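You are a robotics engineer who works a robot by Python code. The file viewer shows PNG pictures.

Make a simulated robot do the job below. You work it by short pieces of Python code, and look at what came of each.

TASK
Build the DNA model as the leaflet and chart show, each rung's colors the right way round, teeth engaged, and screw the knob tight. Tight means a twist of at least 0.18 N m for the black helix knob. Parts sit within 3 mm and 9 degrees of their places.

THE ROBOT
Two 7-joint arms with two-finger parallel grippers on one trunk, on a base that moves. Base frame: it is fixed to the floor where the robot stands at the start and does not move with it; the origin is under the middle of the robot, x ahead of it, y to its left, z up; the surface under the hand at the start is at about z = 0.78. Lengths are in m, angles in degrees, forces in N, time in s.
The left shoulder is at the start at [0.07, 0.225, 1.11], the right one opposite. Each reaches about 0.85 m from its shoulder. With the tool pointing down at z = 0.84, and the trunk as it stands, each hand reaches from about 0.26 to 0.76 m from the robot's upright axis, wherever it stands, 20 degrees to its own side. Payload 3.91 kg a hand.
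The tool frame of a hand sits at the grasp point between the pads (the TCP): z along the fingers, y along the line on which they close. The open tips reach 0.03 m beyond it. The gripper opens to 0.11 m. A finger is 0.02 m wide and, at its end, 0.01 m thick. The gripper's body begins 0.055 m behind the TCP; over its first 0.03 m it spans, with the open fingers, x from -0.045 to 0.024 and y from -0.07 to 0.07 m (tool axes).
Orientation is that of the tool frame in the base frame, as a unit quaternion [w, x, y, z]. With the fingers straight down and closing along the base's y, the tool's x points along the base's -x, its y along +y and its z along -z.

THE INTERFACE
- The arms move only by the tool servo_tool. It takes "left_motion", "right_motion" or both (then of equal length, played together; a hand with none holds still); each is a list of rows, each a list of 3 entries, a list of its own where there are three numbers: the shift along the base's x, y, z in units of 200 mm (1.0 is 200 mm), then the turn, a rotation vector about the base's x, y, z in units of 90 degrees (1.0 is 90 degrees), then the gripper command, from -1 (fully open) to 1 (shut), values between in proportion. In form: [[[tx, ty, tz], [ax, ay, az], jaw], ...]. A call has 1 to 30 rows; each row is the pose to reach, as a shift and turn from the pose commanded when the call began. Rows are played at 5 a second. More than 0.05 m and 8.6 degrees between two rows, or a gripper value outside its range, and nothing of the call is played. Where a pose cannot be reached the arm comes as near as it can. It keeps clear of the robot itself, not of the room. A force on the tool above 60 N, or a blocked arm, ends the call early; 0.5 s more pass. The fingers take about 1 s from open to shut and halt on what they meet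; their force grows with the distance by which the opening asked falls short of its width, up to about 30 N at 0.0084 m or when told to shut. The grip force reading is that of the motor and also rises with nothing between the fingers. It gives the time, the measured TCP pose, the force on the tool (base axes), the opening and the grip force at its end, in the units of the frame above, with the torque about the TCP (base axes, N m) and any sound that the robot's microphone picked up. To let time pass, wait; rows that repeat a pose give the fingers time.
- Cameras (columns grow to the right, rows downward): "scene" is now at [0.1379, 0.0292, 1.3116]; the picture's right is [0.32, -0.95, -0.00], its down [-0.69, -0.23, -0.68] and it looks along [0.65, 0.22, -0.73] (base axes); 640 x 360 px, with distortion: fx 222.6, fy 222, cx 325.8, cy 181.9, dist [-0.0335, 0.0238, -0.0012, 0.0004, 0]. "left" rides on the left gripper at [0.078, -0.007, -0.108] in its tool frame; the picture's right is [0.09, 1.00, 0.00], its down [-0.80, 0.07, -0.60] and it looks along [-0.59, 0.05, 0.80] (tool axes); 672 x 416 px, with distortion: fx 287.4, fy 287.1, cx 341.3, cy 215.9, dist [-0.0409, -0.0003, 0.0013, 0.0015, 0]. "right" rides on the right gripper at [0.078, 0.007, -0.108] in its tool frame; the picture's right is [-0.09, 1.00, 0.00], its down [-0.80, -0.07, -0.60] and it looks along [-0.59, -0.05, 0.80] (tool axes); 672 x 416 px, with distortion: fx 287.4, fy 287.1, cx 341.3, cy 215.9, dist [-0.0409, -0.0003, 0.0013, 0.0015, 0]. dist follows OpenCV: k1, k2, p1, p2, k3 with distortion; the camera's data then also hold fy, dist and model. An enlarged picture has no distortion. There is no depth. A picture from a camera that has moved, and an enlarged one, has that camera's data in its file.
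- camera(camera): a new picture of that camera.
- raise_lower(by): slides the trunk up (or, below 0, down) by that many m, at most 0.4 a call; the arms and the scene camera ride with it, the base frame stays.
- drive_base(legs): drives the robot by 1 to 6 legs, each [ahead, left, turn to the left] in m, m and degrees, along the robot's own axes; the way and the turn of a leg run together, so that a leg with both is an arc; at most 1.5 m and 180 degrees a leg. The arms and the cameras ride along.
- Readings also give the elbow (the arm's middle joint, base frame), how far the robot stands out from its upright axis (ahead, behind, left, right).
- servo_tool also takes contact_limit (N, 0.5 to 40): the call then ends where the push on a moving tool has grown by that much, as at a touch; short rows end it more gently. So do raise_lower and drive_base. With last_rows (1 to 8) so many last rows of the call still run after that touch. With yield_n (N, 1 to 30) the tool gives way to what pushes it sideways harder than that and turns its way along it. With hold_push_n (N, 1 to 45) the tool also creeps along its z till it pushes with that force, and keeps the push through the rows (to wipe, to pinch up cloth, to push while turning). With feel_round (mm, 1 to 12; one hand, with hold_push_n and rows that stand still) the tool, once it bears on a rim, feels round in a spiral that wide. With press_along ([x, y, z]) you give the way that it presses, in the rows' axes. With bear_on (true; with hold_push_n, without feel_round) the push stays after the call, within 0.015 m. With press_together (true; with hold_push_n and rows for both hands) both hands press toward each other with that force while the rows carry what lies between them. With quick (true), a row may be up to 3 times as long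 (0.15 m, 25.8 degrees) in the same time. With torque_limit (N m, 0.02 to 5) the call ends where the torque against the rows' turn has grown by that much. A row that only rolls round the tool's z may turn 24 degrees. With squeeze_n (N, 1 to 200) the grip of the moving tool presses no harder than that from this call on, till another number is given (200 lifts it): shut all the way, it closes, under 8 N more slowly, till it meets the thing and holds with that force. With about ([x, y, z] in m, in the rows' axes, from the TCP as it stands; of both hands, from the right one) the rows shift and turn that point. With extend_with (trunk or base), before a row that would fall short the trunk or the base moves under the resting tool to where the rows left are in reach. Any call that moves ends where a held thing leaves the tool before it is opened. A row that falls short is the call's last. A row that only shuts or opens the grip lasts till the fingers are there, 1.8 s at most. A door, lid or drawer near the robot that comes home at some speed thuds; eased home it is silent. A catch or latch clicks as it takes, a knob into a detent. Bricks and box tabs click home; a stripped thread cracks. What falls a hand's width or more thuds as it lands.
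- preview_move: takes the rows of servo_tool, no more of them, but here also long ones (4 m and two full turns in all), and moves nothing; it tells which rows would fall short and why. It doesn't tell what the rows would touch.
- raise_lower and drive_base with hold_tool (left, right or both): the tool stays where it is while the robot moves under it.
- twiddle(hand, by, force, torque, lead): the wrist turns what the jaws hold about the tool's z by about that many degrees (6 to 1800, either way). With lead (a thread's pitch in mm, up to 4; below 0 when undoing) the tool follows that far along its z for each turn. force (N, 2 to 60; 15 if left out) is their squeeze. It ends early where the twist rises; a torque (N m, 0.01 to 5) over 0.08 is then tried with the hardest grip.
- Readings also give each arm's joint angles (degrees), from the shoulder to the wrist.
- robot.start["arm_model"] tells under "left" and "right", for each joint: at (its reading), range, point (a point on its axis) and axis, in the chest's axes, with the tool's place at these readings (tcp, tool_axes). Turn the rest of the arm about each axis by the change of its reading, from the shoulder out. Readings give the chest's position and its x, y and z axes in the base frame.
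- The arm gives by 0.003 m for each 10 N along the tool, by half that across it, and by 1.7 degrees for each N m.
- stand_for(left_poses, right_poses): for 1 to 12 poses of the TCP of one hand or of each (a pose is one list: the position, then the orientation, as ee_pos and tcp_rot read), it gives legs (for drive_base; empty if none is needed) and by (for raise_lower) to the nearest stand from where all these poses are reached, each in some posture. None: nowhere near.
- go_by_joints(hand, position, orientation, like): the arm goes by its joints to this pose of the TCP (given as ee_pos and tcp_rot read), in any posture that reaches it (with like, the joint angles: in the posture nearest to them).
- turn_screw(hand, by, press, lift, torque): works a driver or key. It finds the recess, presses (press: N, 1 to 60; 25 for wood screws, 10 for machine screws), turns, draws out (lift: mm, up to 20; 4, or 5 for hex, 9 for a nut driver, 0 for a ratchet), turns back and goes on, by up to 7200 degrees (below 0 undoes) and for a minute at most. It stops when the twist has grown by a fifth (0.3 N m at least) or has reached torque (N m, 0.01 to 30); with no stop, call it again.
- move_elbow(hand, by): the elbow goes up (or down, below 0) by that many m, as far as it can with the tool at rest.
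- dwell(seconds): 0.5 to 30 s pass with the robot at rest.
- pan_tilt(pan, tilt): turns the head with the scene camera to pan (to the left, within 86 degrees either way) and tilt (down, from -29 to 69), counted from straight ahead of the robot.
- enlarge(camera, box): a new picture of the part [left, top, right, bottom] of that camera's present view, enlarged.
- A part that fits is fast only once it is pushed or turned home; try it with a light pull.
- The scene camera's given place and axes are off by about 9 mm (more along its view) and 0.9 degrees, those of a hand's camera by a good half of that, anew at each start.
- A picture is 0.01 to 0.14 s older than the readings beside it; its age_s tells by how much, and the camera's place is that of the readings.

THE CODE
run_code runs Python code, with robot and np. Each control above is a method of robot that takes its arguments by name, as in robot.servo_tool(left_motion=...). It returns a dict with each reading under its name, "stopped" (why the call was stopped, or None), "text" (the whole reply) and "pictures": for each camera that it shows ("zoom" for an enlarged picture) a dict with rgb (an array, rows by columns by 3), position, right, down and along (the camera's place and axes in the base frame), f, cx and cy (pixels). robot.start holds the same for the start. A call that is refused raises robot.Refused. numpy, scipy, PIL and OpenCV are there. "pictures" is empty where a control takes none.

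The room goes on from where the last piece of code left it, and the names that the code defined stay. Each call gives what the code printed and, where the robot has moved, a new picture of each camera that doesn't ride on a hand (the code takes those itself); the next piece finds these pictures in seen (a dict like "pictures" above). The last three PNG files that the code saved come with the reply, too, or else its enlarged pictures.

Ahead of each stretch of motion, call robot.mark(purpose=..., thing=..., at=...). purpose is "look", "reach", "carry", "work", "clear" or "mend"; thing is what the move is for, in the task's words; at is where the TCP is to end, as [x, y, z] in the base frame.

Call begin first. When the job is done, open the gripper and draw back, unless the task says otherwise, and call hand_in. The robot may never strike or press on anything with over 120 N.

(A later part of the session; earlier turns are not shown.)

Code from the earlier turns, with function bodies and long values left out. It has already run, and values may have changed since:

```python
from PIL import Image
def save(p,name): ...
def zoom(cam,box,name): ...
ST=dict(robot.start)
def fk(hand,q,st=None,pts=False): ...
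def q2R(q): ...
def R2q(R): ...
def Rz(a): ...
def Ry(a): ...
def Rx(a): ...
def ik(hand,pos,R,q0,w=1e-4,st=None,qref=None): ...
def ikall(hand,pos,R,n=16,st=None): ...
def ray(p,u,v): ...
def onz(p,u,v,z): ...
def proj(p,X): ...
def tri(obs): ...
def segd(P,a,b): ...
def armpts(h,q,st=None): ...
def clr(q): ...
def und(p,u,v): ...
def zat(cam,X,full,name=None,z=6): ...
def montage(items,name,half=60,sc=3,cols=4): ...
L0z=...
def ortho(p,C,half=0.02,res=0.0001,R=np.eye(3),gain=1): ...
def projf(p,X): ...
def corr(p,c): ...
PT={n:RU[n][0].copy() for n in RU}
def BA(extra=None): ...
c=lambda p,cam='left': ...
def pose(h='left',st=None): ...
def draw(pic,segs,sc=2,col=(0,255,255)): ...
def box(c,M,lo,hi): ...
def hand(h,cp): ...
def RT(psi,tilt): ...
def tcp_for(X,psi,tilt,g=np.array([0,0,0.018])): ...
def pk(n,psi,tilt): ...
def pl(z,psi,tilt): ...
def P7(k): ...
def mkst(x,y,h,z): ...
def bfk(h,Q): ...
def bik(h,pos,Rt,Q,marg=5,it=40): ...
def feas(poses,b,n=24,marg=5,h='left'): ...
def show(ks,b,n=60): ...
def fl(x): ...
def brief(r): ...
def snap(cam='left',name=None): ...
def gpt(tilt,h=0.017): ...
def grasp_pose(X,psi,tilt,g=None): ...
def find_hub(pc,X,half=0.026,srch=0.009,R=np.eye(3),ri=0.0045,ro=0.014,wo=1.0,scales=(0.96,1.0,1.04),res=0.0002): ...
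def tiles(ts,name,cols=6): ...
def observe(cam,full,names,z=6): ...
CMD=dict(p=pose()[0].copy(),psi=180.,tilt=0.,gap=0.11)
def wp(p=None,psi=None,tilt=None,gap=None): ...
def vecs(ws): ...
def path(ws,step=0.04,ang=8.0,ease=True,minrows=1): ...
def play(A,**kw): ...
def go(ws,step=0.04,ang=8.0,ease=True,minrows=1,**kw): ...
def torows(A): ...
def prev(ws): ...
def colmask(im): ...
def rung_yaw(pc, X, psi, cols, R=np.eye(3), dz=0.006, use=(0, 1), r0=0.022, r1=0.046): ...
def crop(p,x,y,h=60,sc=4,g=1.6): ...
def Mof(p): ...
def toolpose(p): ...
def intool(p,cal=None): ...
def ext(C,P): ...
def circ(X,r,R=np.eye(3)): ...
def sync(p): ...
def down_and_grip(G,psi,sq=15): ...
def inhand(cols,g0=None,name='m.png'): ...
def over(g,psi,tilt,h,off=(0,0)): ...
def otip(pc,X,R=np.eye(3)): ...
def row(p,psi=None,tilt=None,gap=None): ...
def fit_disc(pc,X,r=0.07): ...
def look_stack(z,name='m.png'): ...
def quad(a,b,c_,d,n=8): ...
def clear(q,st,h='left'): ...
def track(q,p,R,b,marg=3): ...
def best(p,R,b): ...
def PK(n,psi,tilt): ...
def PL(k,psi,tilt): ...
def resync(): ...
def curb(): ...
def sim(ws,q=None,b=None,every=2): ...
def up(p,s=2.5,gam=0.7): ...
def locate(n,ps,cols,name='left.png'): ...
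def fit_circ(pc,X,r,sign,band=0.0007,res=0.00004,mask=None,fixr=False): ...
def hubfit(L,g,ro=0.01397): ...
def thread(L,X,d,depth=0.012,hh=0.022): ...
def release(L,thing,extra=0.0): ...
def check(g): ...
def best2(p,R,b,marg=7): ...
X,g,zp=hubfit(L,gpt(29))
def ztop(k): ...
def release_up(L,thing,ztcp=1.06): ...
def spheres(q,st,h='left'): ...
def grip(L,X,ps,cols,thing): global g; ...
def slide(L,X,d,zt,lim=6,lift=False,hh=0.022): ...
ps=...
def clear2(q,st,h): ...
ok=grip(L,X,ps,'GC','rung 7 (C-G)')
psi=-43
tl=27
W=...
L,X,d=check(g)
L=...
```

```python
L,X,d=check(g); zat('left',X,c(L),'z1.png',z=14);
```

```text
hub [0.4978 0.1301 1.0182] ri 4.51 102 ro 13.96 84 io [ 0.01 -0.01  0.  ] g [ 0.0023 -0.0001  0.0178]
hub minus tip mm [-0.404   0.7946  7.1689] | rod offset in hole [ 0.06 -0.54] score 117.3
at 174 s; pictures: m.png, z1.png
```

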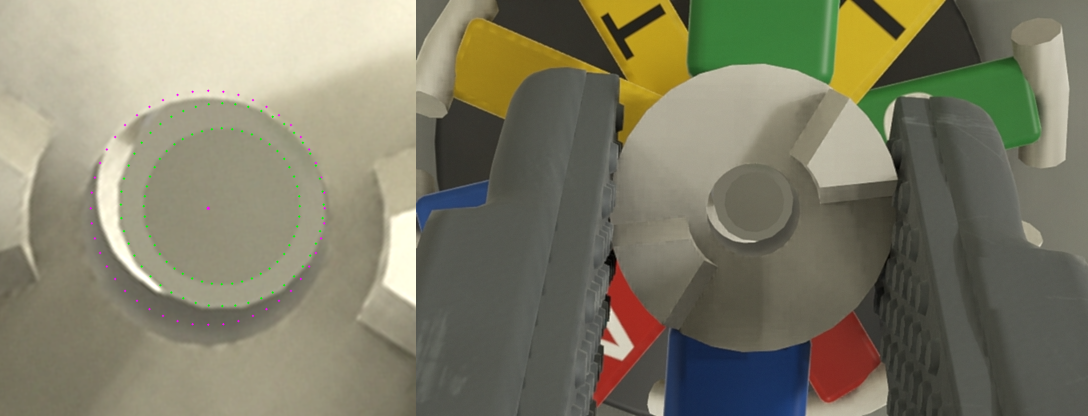

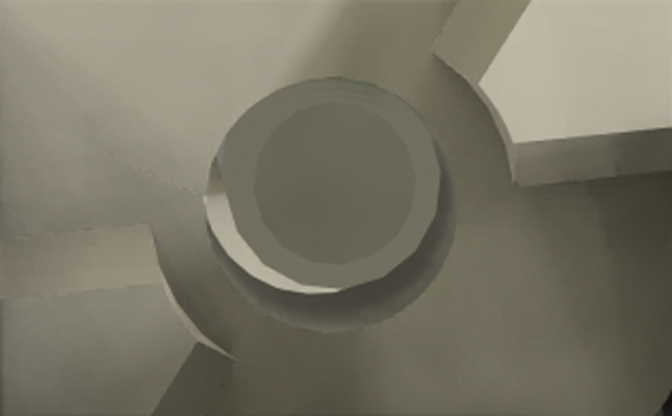

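```python
r=slide(L,X,(0.15,-0.4),ztop(7),lift=True)
L,a,b=look_stack(0.96,'z1.png')
if pose()[0][2]>1.02: L,X,d=check(g)
```

```text
stop: stopped in row 5 (left hand): the force on the tool changed by as much as was asked; the commanded pose now lies on the row's line, as far along as the tool got | pos [0.4893, 0.1364, 1.0313] F [-0.2, 1.0, 0.0] T [0.01, -0.02, 0.02] gap 0.0272 29.7 q [130.4, 35.9, -113.2, 131.8, -53.1, 2.9, -34.8] elb [0.353, 0.4881, 1.3473] chest [0.0849, 0.1038, 1.1884] t 175.0
   left joints allow a turn about the tool's z of [140.0, -210.0]
   stopped in row 5 (left hand) the force on the tool changed by as much as was asked; the commanded pose now lies on the row's line, as far along as the tool got
   rows 13 err mm [-1.1036 -0.1145 52.7198] deg [-0.02 -0.2   0.08]
tool [0.49   0.1365 1.0324] hub by tool [0.4976 0.1296 1.0177]
hub [0.4976 0.1296 1.0176] ri 4.51 103 ro 13.96 88 io [-0.    0.01  0.  ] g [ 0.0023 -0.0001  0.0178]
hub minus tip mm [-0.6462  0.3034  6.6374] | rod offset in hole [0.42 0.3 ] score 116.5
at 175 s; pictures: scene, z1.png, m.png
```

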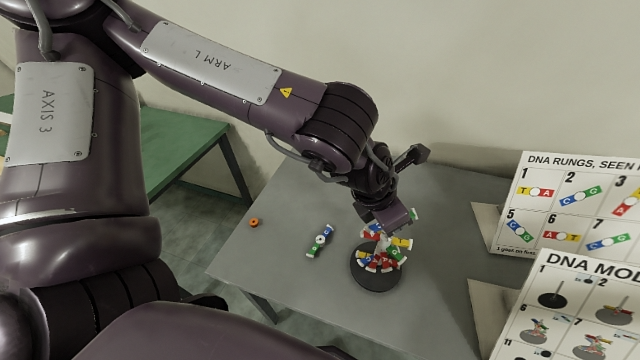

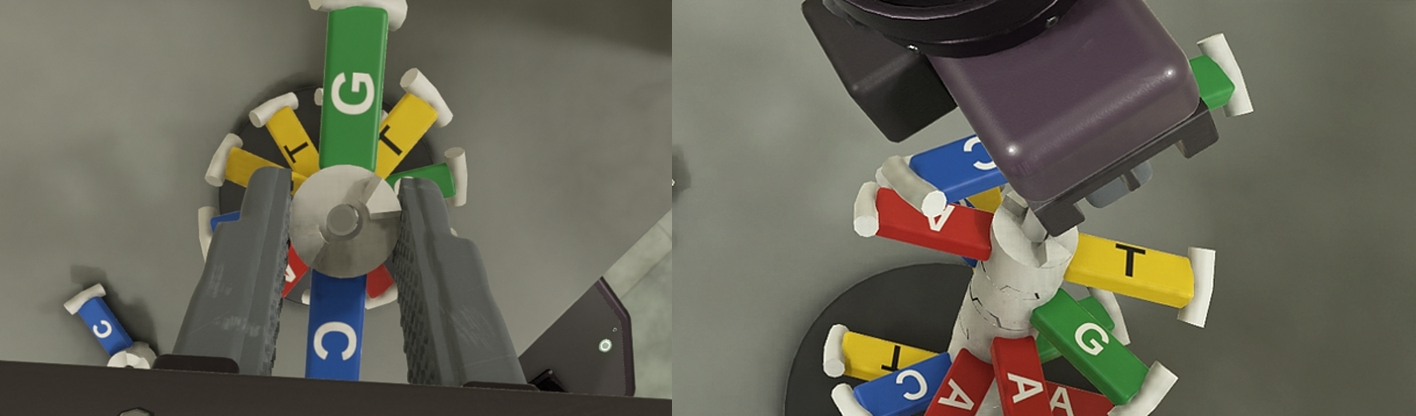

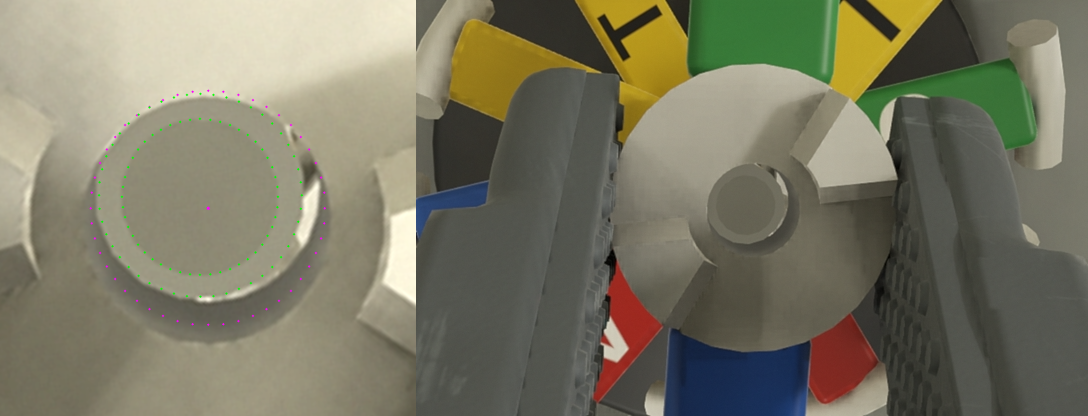

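```python
def wiggle_slide(L,X,d,zt,lim=11):
    sync(L); P=CMD['p'].copy(); D=X[2]-zt; d=np.r_[d,0]*1e-3; n=np.array([-d[1],d[0],0])
    rows=[row(P-[0,0,0.0011]),row(P+0.7*d-[0,0,0.0014]),row(P+1.4*d-[0,0,0.0016]),row(P+1.4*d+0.7*n-[0,0,0.0019]),row(P+1.1*d-0.5*n-[0,0,0.0022])]
    z=0.0022
    while z<D+0.0012:
        z+=min(0.02 if z>0.004 else 0.003,max(D-0.004-z,0.002)) if z<D-0.002 else 0.001
        rows.append(row(P+1.1*d-[0,0,z]))
    return play(np.array(rows),contact_limit=lim)
r=wiggle_slide(L,X,d,ztop(7))
L,a,b=look_stack(0.96,'z1.png')
if pose()[0][2]>1.02: L,X,d=check(g)
```

```text
stop: None | pos [0.4902, 0.1358, 0.9814] F [2.3, 0.2, 3.1] T [-0.03, -0.04, -0.01] gap 0.0272 30.0 q [123.5, 34.3, -117.3, 131.7, -49.8, -6.4, -37.3] elb [0.3716, 0.4854, 1.3224] chest [0.0853, 0.1037, 1.1885] t 179.0
   left joints allow a turn about the tool's z of [140.0, -210.0]
   rows 13 err mm [-0.2554 -0.9802  1.2025] deg [-0.03 -0.46  0.19]
tool [0.4904 0.1366 0.9816] hub by tool [0.498  0.1298 0.9669]
at 179 s; pictures: scene, z1.png
```

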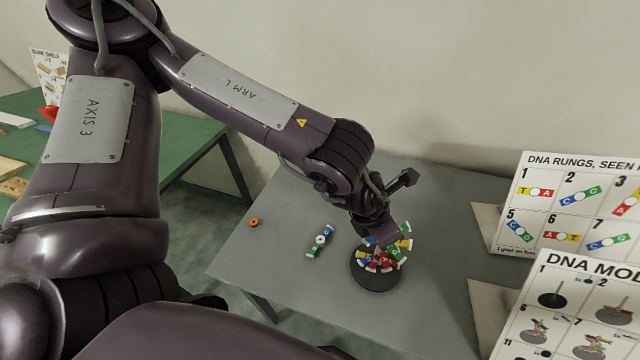

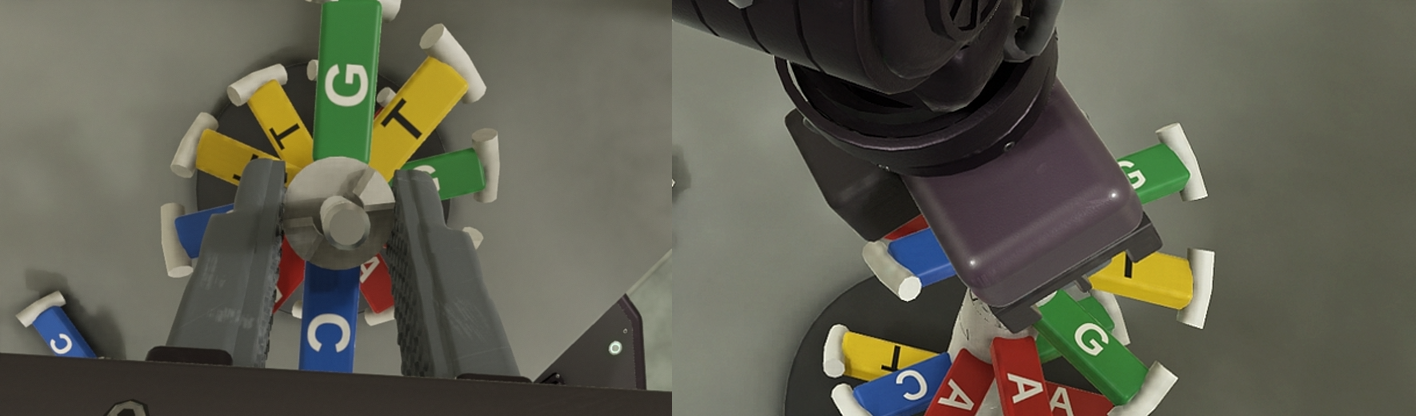

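```python
r=release_up(L,'rung 7 (C-G)',1.05)
L=snap('left'); zat('left',PT['tip'],c(L),'z2.png',z=2.2)
G=grasp_pose(PT['GCa'],-6,27)
W=[wp([0.487,0.20,1.05],-34),wp([0.484,0.29,0.98],-14),wp(G+[0,0,0.05],-6,27)]
robot.mark(purpose='reach',thing='rung 8 (G-C)',at=fl(G))
if prev(W+[wp(G)]):
    r=go(W); L,X,ps=locate('GCa',-6,'CG')
```

```text
stop: None | pos [0.4902, 0.1356, 1.0489] F [0.2, 0.1, -0.8] T [-0.01, -0.03, -0.01] gap 0.0596 0.1 q [132.1, 36.3, -111.4, 131.2, -54.7, 6.2, -34.5] elb [0.3448, 0.4912, 1.354] chest [0.0848, 0.1038, 1.1887] t 181.1
   left joints allow a turn about the tool's z of [140.0, -210.0]
   rows 5 err mm [-0.1815 -1.0206 -1.1   ] deg [ 0.16 -0.03  0.09]
9 every row is in reach
stop: None | pos [0.4822, 0.3013, 0.8642] F [0.8, 0.0, -0.8] T [0.01, 0.01, -0.01] gap 0.0596 0.1 q [100.5, 61.6, -122.6, 134.5, -54.9, -36.2, -33.1] elb [0.3098, 0.5883, 1.2067] chest [0.0859, 0.1036, 1.1884] t 183.5
   left joints allow a turn about the tool's z of [140.0, -210.0]
   rows 9 err mm [-1.275  -1.1297 -1.1681] deg [ 0.33 -0.   -0.29]
GCa [0.493  0.3012 0.8011] [-0.5876 -0.1292  0.    ] scale 1.006 q 1.91 z by scale 0.8029 ([-6.33, -6.62], [np.float64(7.2), np.float64(-7.0)])
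at 183 s; pictures: scene, z2.png, left.png
```

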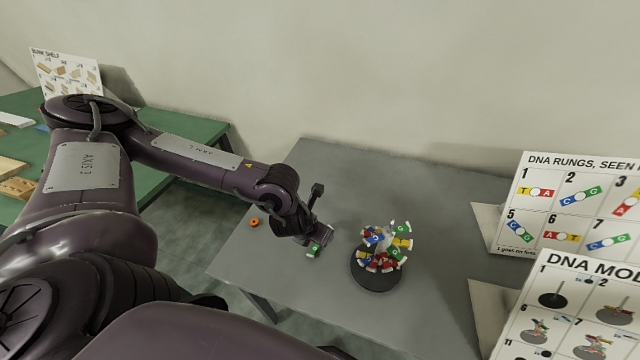

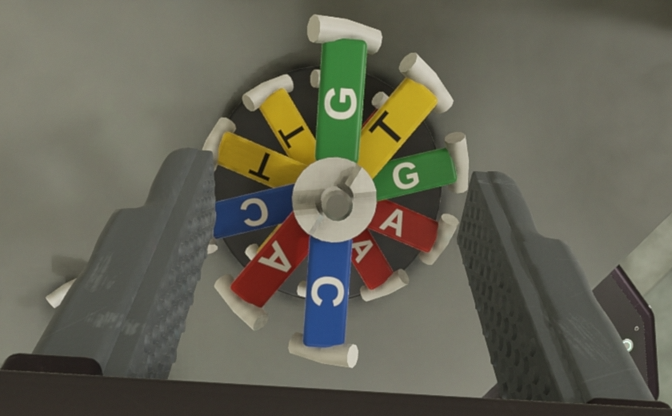

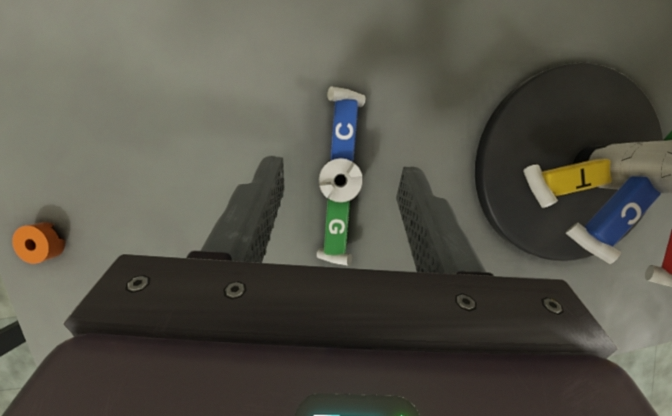

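```python
spz=c(zat('left',PT['sp']-[0,0,0.005],c(L),z=6)); Xs,s,q,vis=find_hub(spz,PT['sp']); print(Xs,s)
def ticks(X,z):
    out=[]
    for a_ in range(0,360,10):
        e=np.array([np.cos(np.radians(a_)),np.sin(np.radians(a_)),0]); C=np.r_[X[:2],z]
        out.append([C+0.014*e,C+(0.021 if a_%90==0 else 0.018 if a_%30==0 else 0.016)*e])
    return out
def bright(p,k=1.6):
    q=dict(p); q['rgb']=np.clip(np.asarray(p['rgb'])*k,0,255).astype(np.uint8); return q
sp0=c(L0z['sp']); X0=find_hub(sp0,PT['sp'])[0]
Image.fromarray(np.vstack([draw(bright(p_),[circ(X_,.014),circ(X_-[0,0,.014],.014)]+ticks(X_,X_[2]-0.014)) for p_,X_ in [(spz,Xs),(sp0,X0)]])).save('z1.png')
zoom('left',[560,130,672,200],'z2.png');
```

```text
[0.4563 0.5256 0.7938] 1.000617551251084
at 183 s; pictures: z1.png, z2.png
```

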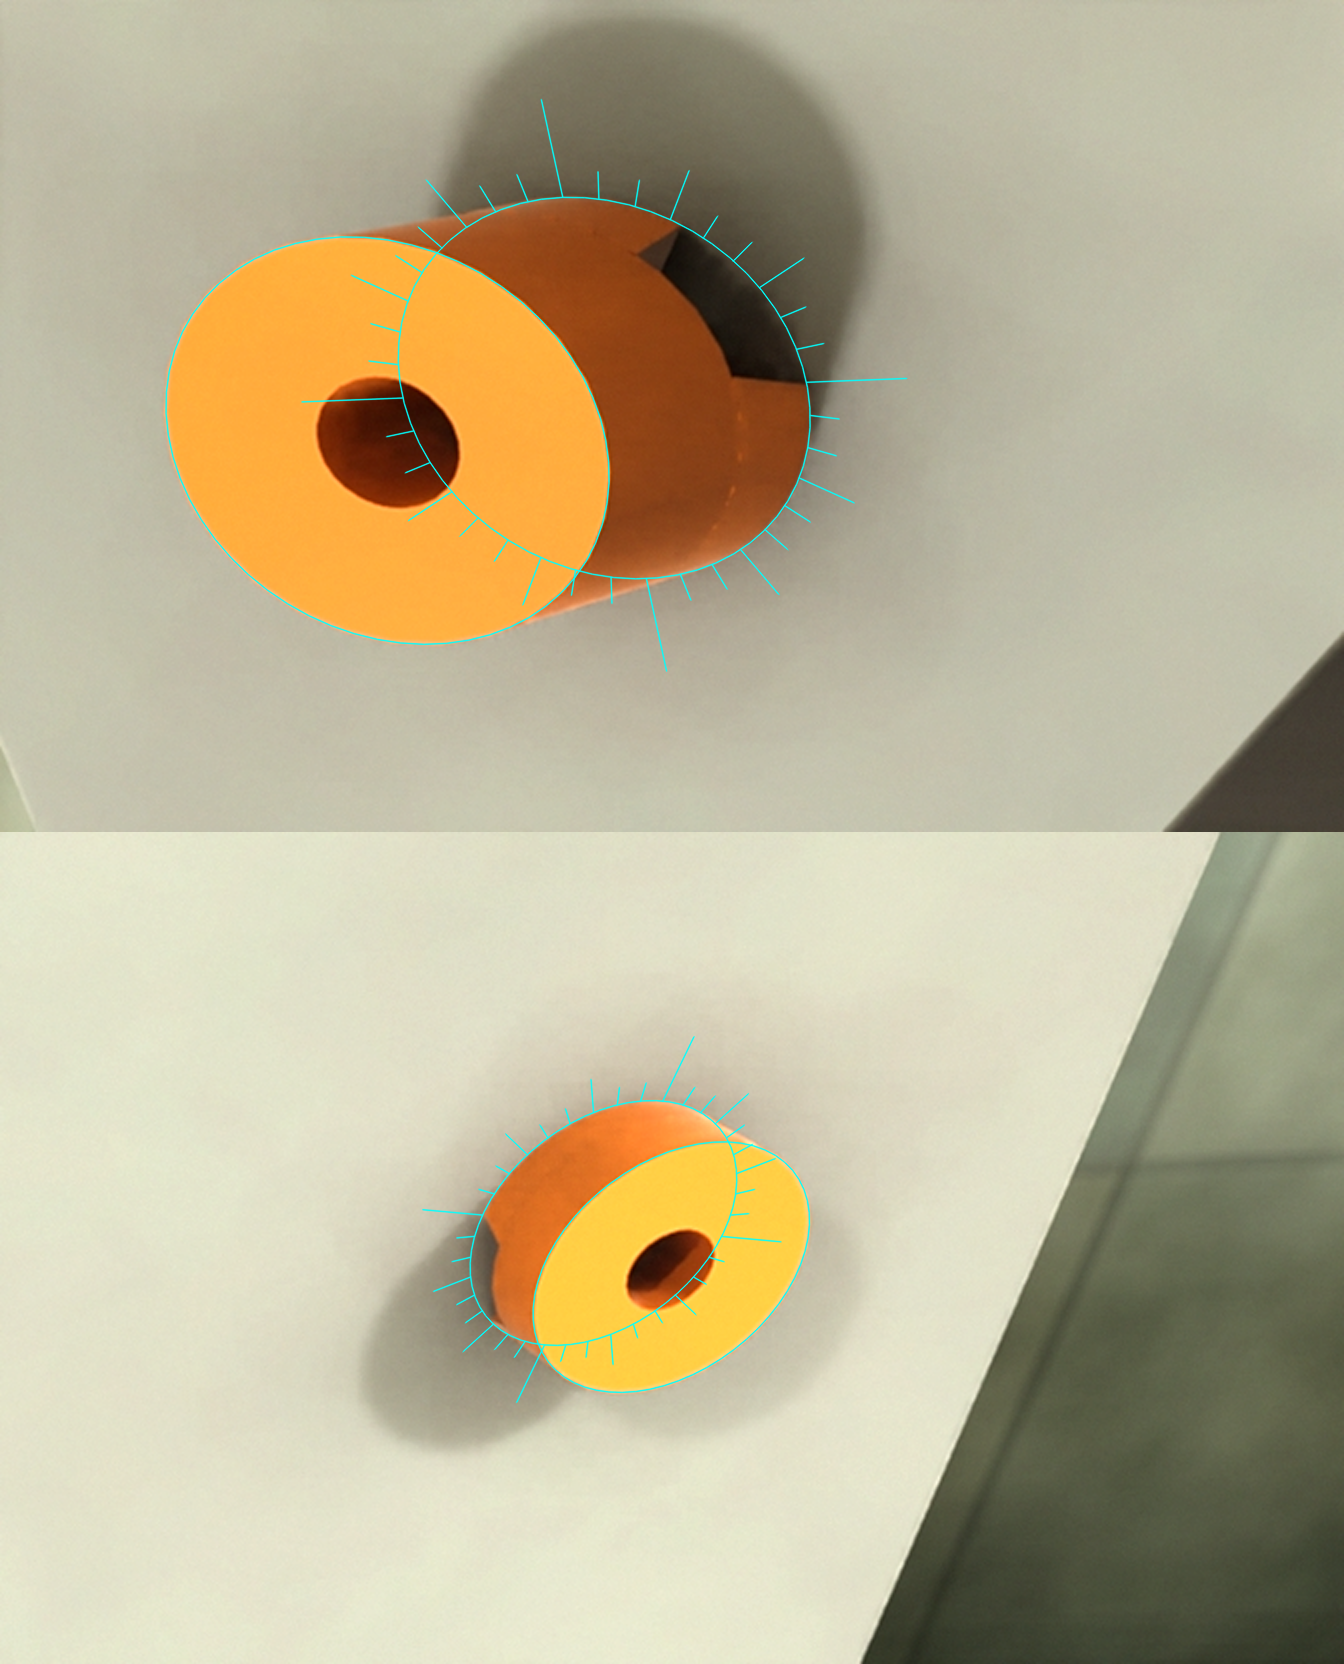

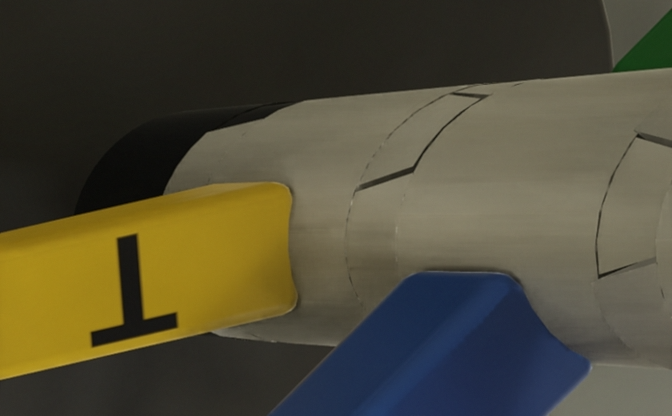

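```python
ok=grip(L,X,ps,'CG','rung 8 (G-C)')
psi=-7; tl=27; PT['tip'][:2]=[0.4981,0.1297]
O=over(g,psi,tl,0.0055)
W=[wp(CMD['p']+[0,0,0.05]),wp([0.487,0.275,1.0],psi),wp(O+[0,0.085,0.02]),wp(O+[0,0.014,0.009]),wp(O)]
robot.mark(purpose='carry',thing='rung 8 (G-C)',at=fl(PL(8,psi,tl)[0]))
if ok and prev(W+[wp(PL(8,psi,tl)[0])]):
    r=go(W); L,X,d=check(g)
```

```text
stop: None | pos [0.4834, 0.3026, 0.8148] F [-0.4, 0.7, 3.9] T [0.0, 0.01, 0.0] gap 0.027 30.0 q [89.7, 61.1, -122.5, 128.9, -43.9, -41.6, -43.3] elb [0.3111, 0.5843, 1.1778] chest [0.0837, 0.1044, 1.1881] t 186.6
   left joints allow a turn about the tool's z of [140.0, -220.0]
   rows 5 err mm [ 0.5034  0.2153 -0.5701] deg [ 0.07 -0.21  0.25]
hub [0.4945 0.302  0.8007] scale 1.0021 by scale [0.4945 0.302  0.8009] in tool [ 0.0027 -0.      0.0171] yaw ([np.float64(-5.99), np.float64(-6.41)], [np.float64(7.1), np.float64(-6.7)]) tool psi -6.11 tcp [0.4844 0.303  0.8149]
hub [0.4944 0.302  0.8008] ri 4.5 106 ro 13.98 87 io [-0.01 -0.01  0.  ] g [ 0.0026 -0.      0.0172]
11 every row is in reach
stop: None | pos [0.4872, 0.1278, 1.051] F [-0.3, -0.3, 0.7] T [-0.01, 0.0, 0.0] gap 0.027 30.5 q [134.6, 19.8, -107.3, 128.1, -68.3, 5.5, 11.1] elb [0.3633, 0.4124, 1.3882] chest [0.085, 0.1033, 1.189] t 189.7
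   left joints allow a turn about the tool's z of [190.0, -160.0]
   rows 11 err mm [-0.882  -3.0846 -1.6684] deg [0.14 0.12 0.08]
hub [0.4972 0.1282 1.037 ] ri 4.51 56 ro 13.97 87 io [ 0.01 -0.03  0.  ] g [ 0.0026 -0.      0.0172]
hub minus tip mm [-0.8613 -1.5449 26.0394] | rod offset in hole [0.6 1.8] score 81.0
at 190 s; pictures: scene, z1.png, m.png
```

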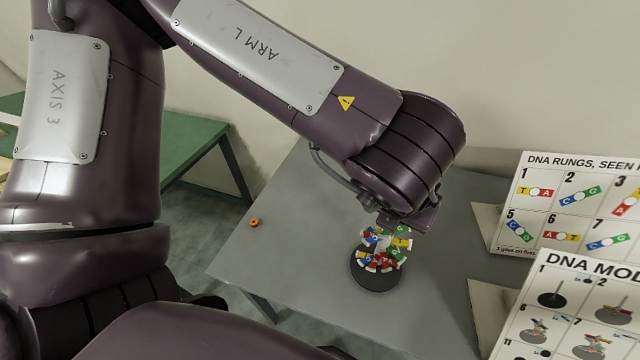

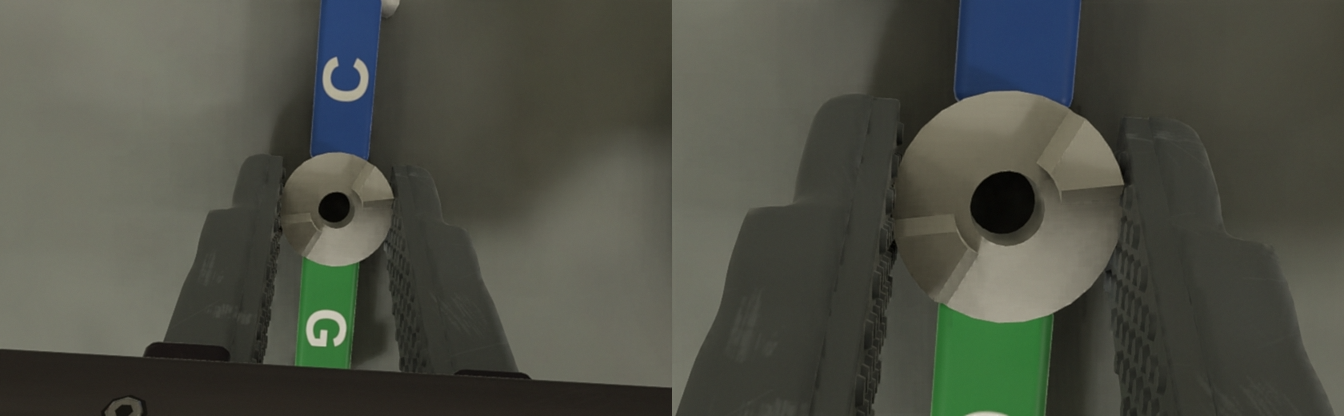

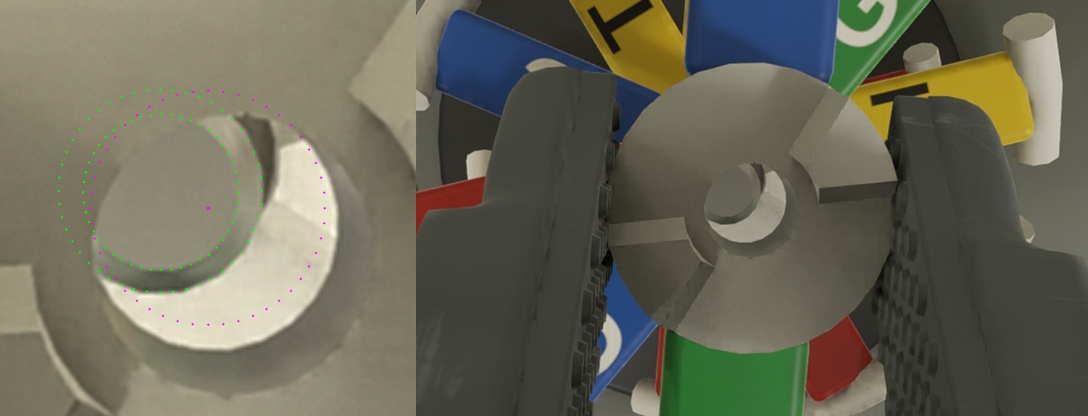

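```python
r=slide(L,X,(0.4,1.9),ztop(8),lift=True)
L,a,b=look_stack(0.98,'z1.png')
if pose()[0][2]>1.02: L,X,d=check(g)
```

```text
stop: stopped in row 17 (left hand): the force on the tool changed by as much as was asked; the commanded pose now lies on the row's line, as far along as the tool got | pos [0.4876, 0.1297, 1.0018] F [1.1, -1.4, 1.4] T [-0.04, 0.01, -0.03] gap 0.027 29.8 q [128.6, 17.9, -111.9, 129.0, -65.8, -3.7, 12.4] elb [0.3859, 0.4034, 1.3652] chest [0.0849, 0.1029, 1.189] t 194.5
   left joints allow a turn about the tool's z of [190.0, -160.0]
   stopped in row 17 (left hand) the force on the tool changed by as much as was asked; the commanded pose now lies on the row's line, as far along as the tool got
   rows 17 err mm [-0.0122 -1.4737  2.1151] deg [-0.13 -0.12  0.13]
tool [0.4879 0.1305 1.0026] hub by tool [0.498  0.1293 0.9885]
at 194 s; pictures: scene, z1.png
```

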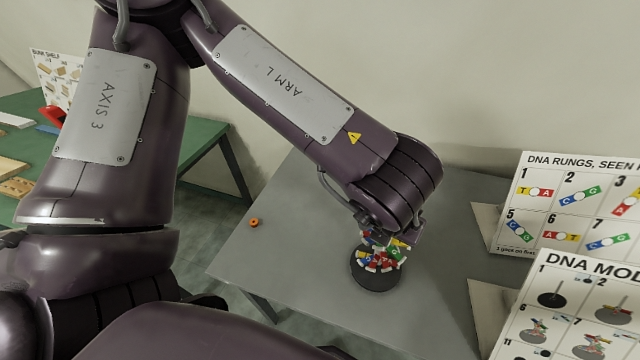

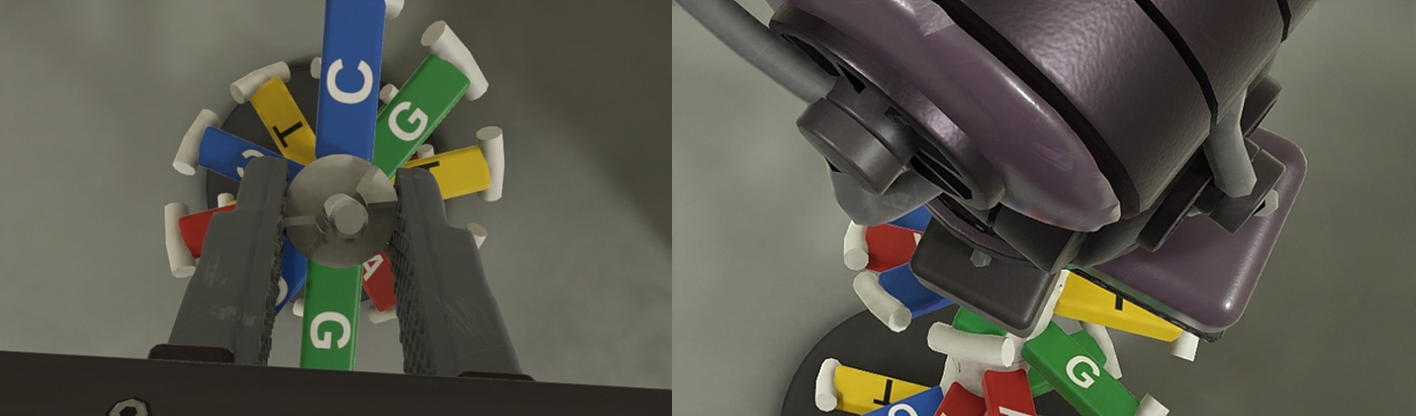

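```python
r=release_up(L,'rung 8 (G-C)',1.055)
L=snap('left'); top8=c(zat('left',PT['tip'],c(L),'z2.png',z=2.2))
print(rung_yaw(top8,np.r_[PT['tip'][:2],0.9888],-7,'CG')[:2])
gs=gpt(27,0.011); G=grasp_pose(PT['sp'],-30,27,gs)
W=[wp([0.485,0.21,1.06],-12),wp([0.46,0.44,0.97],-26),wp(G+[0,0,0.05],-30,27)]
robot.mark(purpose='reach',thing='orange spacer',at=fl(G))
if prev(W+[wp(G)]):
    r=go(W); L,X,ps=locate('sp',-30,None)
    S=snap('scene'); zat('scene',PT['boss']+[0,0,0.09],c(S,'scene'),'z1.png',z=4)
```

```text
stop: None | pos [0.4881, 0.1309, 1.0534] F [0.3, -0.1, 0.0] T [-0.03, 0.01, -0.02] gap 0.06 0.0 q [133.7, 21.1, -106.3, 128.3, -69.4, 5.2, 10.3] elb [0.3635, 0.4191, 1.3847] chest [0.085, 0.1033, 1.189] t 196.2
   left joints allow a turn about the tool's z of [190.0, -160.0]
   rows 4 err mm [ 0.1838  0.3938 -1.6   ] deg [0.02 0.01 0.05]
([-6.99, -8.05], [np.float64(7.3), np.float64(-6.1)])
14 every row is in reach
stop: None | pos [0.4487, 0.5296, 0.8634] F [0.1, -0.1, 0.1] T [0.01, -0.04, -0.01] gap 0.06 0.1 q [113.4, 114.1, -124.2, 117.9, -58.5, -2.1, -117.7] elb [0.0574, 0.6116, 1.1372] chest [0.0842, 0.1053, 1.1897] t 200.2
   left joints allow a turn about the tool's z of [50.0, -290.0]
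   rows 14 err mm [ 0.4781 -0.4112 -0.6838] deg [ 0.01 -0.18 -0.02]
sp [0.4573 0.5244 0.7938] [ 0.2748 -0.5286  0.    ] scale 0.995 q 1.82 z by scale 0.7936 ([-30], 0)
at 200 s; pictures: scene, z2.png, left.png, z1.png
```

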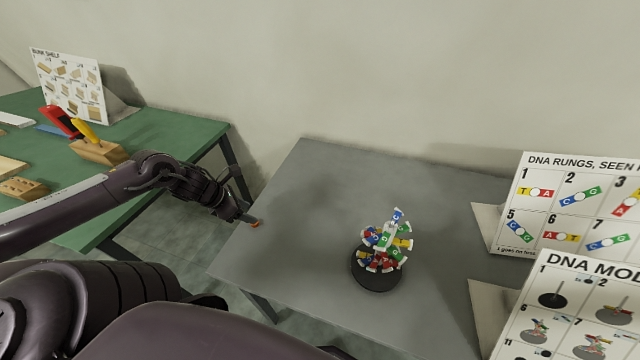

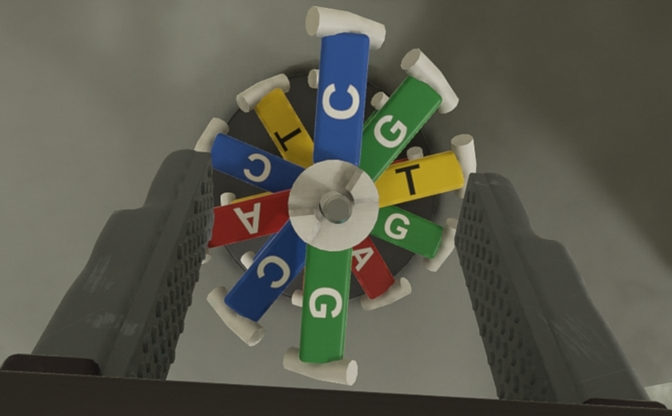

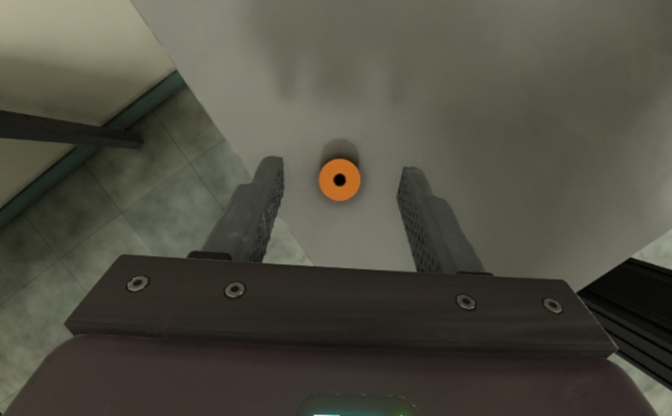

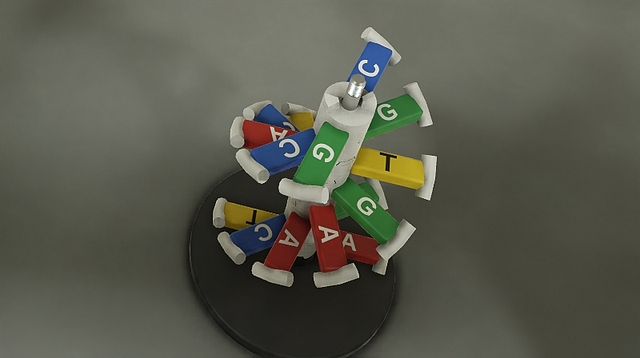

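```python
sync(L); X[2]=0.7935; G=grasp_pose(X,-30,27,gs)
robot.mark(purpose='reach',thing='orange spacer',at=fl(G))
r=down_and_grip(G,-30,28)
L=snap('left'); X,g,zp=hubfit(L,gs); save(zp,'z1.png'); sync(L)
psi=-30; tl=27
O=over(g,psi,tl,0.0055-0.008)
W=[wp(CMD['p']+[0,-0.003,0.05]),wp([0.475,0.34,1.0],psi),wp(O+[0,0.09,0.022]),wp(O+[0,0.012,0.008]),wp(O+[0,0.001,0])]
robot.mark(purpose='carry',thing='orange spacer',at=fl(grasp_pose(np.r_[PT['tip'][:2],1.003],psi,tl,g)))
if 0.025<r['left_finger_gap']<0.029 and prev(W):
    r=go(W); L,X,d=check(g)
    S=snap('scene'); zat('scene',PT['tip'],c(S,'scene'),'z2.png',z=8)
```

```text
stop: None | pos [0.4487, 0.5303, 0.8142] F [-0.7, -0.2, 0.5] T [0.0, -0.01, -0.03] gap 0.0267 29.7 q [103.5, 108.3, -128.2, 114.2, -43.9, -1.7, -118.6] elb [0.0781, 0.6232, 1.1592] chest [0.0847, 0.1047, 1.1885] t 202.2
   left joints allow a turn about the tool's z of [50.0, -300.0]
   rows 5 err mm [0.2033 0.8175 0.4299] deg [ 0.07  0.03 -0.04]
hub [0.4599 0.5257 0.7935] ri 4.17 95 ro 13.86 96 io [0.51 0.1  0.  ] g [-0.0001 -0.0005  0.024 ]
14 every row is in reach
stop: None | pos [0.4883, 0.1337, 1.0506] F [-0.7, -0.1, 1.0] T [0.0, -0.01, -0.05] gap 0.0267 30.2 q [122.5, 33.6, -99.1, 130.7, -69.1, 1.0, -19.8] elb [0.3754, 0.4791, 1.3251] chest [0.0855, 0.1034, 1.1881] t 206.4
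   left joints allow a turn about the tool's z of [160.0, -190.0]
   rows 15 err mm [-0.1909 -2.0254 -1.3045] deg [-0.02  0.05 -0.17]
hub [0.5002 0.1295 1.0303] ri 4.25 40 ro 14.08 17 io [ 0.32 -0.04  0.  ] g [ 0.0025 -0.002   0.024 ]
hub minus tip mm [ 2.0978 -0.1763 19.3304] | rod offset in hole [-1.92 -0.18] score 93.2
at 206 s; pictures: scene, z1.png, m.png, z2.png
```

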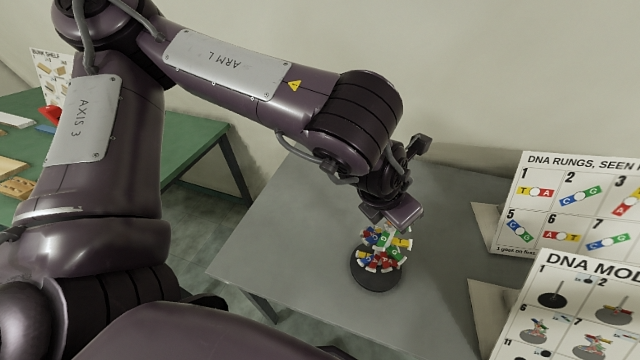

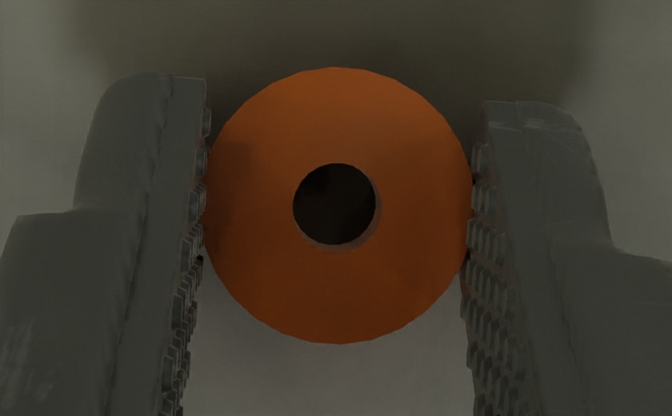

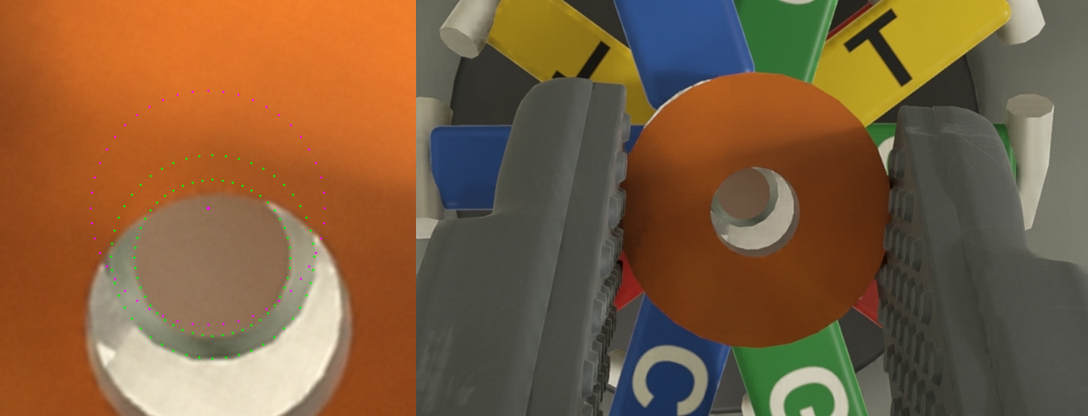

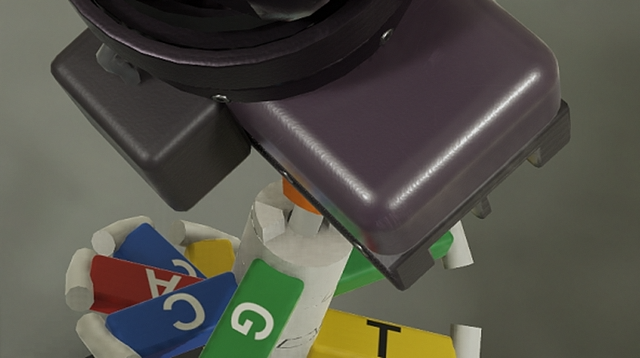

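```python
def hubfit(L,g,ro=0.01397):
    P,R=toolpose(L); X=P+R@g; zp=c(zat('left',X,c(L),z=5))
    q=dict(zp); a=np.asarray(zp['rgb']).astype(float); k=np.clip(200*(a[...,0]-a[...,2])/(a[...,0]+a[...,2]+10),0,255).astype(np.uint8); q['rgb']=np.dstack([k,k,k])
    Xo,r_,no=fit_circ(q,X,0.014,0,band=0.0012); Xo,r_,no=fit_circ(zp,Xo,r_*1e-3,0,band=0.0004)
    Xs=zp['position']+(Xo-zp['position'])*ro*1e3/r_
    print('hub',Xs,'ro',round(r_,2),no,'g',R.T@(Xs-P)); return Xs,R.T@(Xs-P),zp
g=np.array([-0.0004,-0.0001,0.0238])
X,g,zp=hubfit(L,g); L,X,d=check(g)
```

```text
hub [0.497  0.1293 1.0292] ro 13.97 78 g [-0.0004 -0.0002  0.0238]
hub [0.497  0.1293 1.0292] ro 13.97 84 g [-0.0004 -0.0002  0.0238]
hub minus tip mm [-1.0823 -0.4184 18.1945] | rod offset in hole [1.2  0.06] score 90.2
at 206 s; pictures: m.png
```

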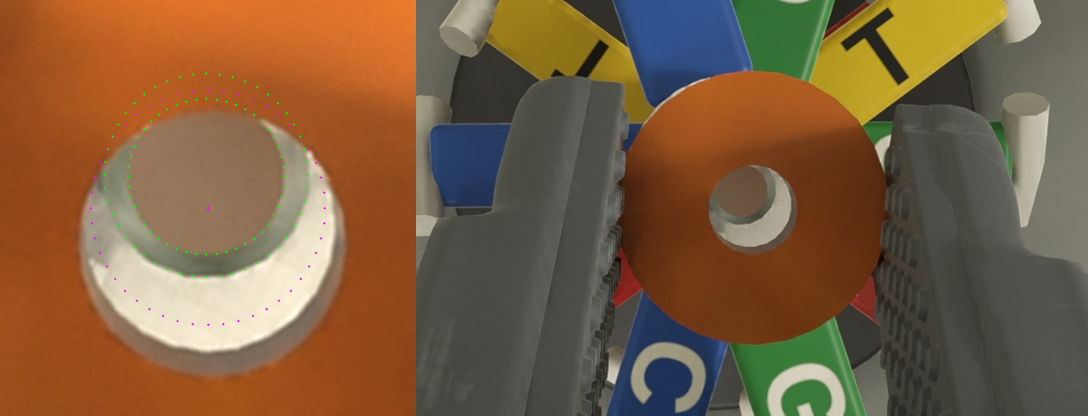

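```python
r=slide(L,X,(1.1,0.05),1.0028,hh=0.014)
L,a,b=look_stack(0.995,'z1.png')
L,X,d=check(g)
```

```text
stop: stopped in row 10 (left hand): the force on the tool changed by as much as was asked; the commanded pose now lies on the row's line, as far along as the tool got | pos [0.4887, 0.1342, 1.029] F [-0.4, -0.1, 0.1] T [0.01, -0.03, 0.02] gap 0.0267 30.3 q [119.9, 33.4, -100.9, 131.3, -67.9, -3.1, -20.2] elb [0.3824, 0.4798, 1.3146] chest [0.0862, 0.1035, 1.1874] t 208.9
   left joints allow a turn about the tool's z of [160.0, -190.0]
   stopped in row 10 (left hand) the force on the tool changed by as much as was asked; the commanded pose now lies on the row's line, as far along as the tool got
   rows 14 err mm [-0.291  -0.1897  8.6015] deg [ 0.01 -0.07  0.08]
tool [0.4892 0.1352 1.0297] hub by tool [0.4984 0.1301 1.0084]
hub [0.4984 0.13   1.0083] ro 13.96 99 g [-0.0004 -0.0001  0.0239]
hub minus tip mm [ 0.3223  0.3326 -2.7415] | rod offset in hole [-0.6  -0.24] score 99.9
at 209 s; pictures: scene, z1.png, m.png
```

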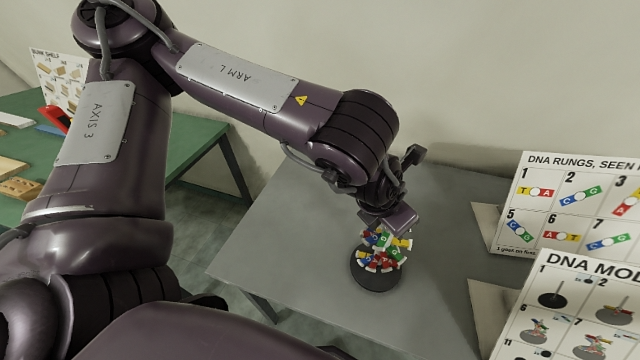

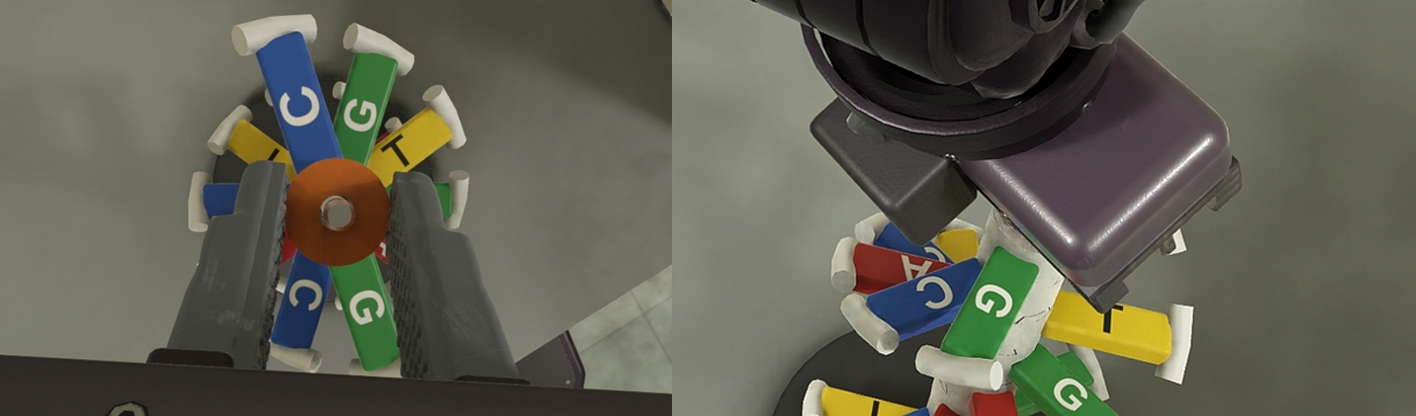

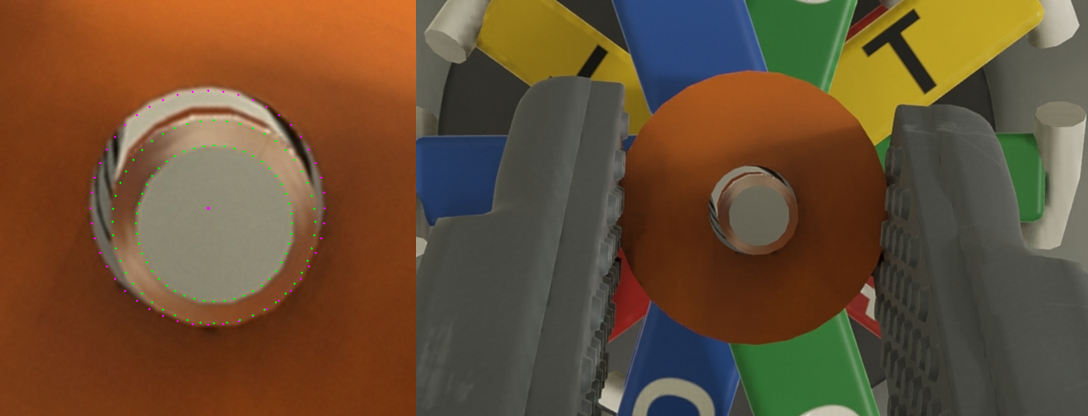

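```python
r=wiggle_slide(L,X,d*0.9,1.0028,lim=10)
L,a,b=look_stack(0.995,'z1.png')
L,X,d=check(g)
```

```text
stop: None | pos [0.4876, 0.1347, 1.0234] F [3.0, -2.7, 1.9] T [-0.06, -0.11, -0.01] gap 0.0267 29.5 q [119.1, 33.4, -101.5, 131.7, -67.5, -4.7, -20.1] elb [0.3841, 0.4792, 1.311] chest [0.0862, 0.1031, 1.1876] t 211.1
   left joints allow a turn about the tool's z of [160.0, -190.0]
   rows 9 err mm [-0.9888 -0.2718  0.9319] deg [-0.16 -0.4  -0.06]
tool [0.4881 0.135  1.0228] hub by tool [0.4975 0.1298 1.0015]
hub [0.4975 0.1298 1.0014] ro 13.96 104 g [-0.0004 -0.0001  0.0239]
hub minus tip mm [-0.6315  0.0813 -9.5827] | rod offset in hole [ 0.6  -0.18] score 93.7
at 211 s; pictures: scene, z1.png, m.png
```

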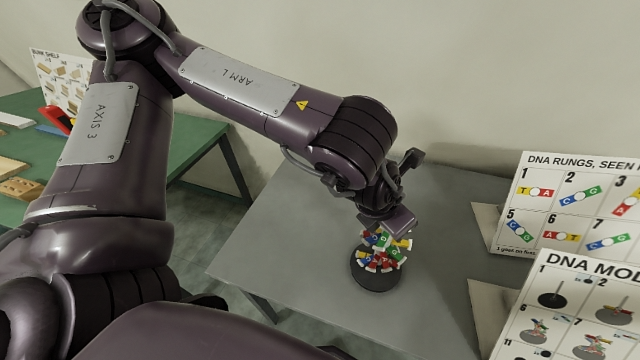

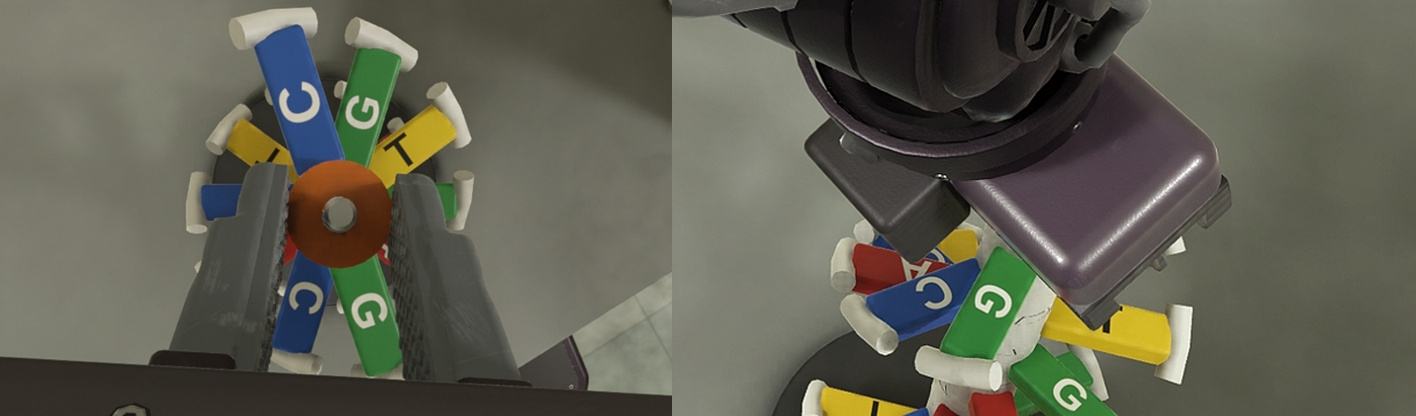

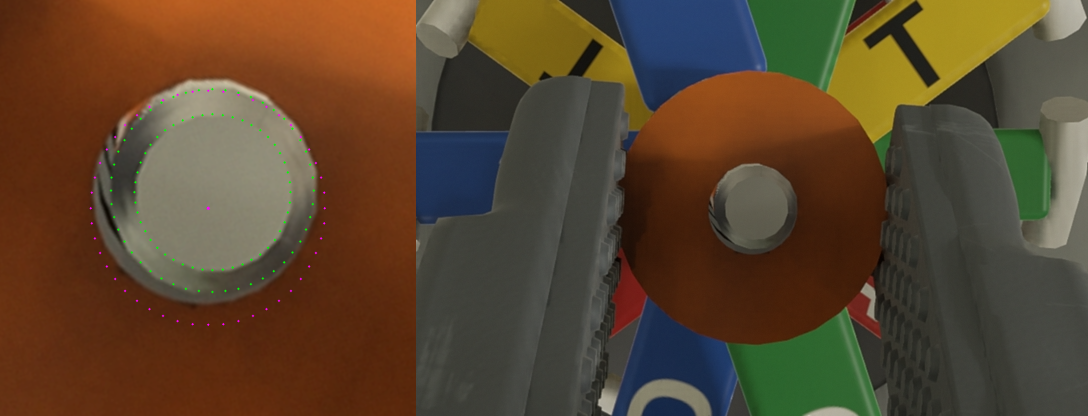

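```python
r=release_up(L,'orange spacer',1.085)
L=snap('left','left.png'); LT=L
w1=c(zoom('scene',[150,160,270,240],'z1.png'),'scene')
S=snap('scene'); zat('scene',PT['tip']-[0,0,0.01],c(S,'scene'),'z2.png',z=8);
```

```text
stop: None | pos [0.4863, 0.1341, 1.084] F [0.0, 0.6, 0.7] T [0.02, 0.01, -0.01] gap 0.0595 0.0 q [127.2, 34.3, -96.9, 129.7, -70.2, 7.1, -19.9] elb [0.3614, 0.4833, 1.342] chest [0.0847, 0.1034, 1.1886] t 214.0
   left joints allow a turn about the tool's z of [160.0, -190.0]
   rows 5 err mm [-1.8328 -0.897  -1.    ] deg [-0.02 -0.18  0.09]
at 214 s; pictures: scene, left.png, z1.png, z2.png
```

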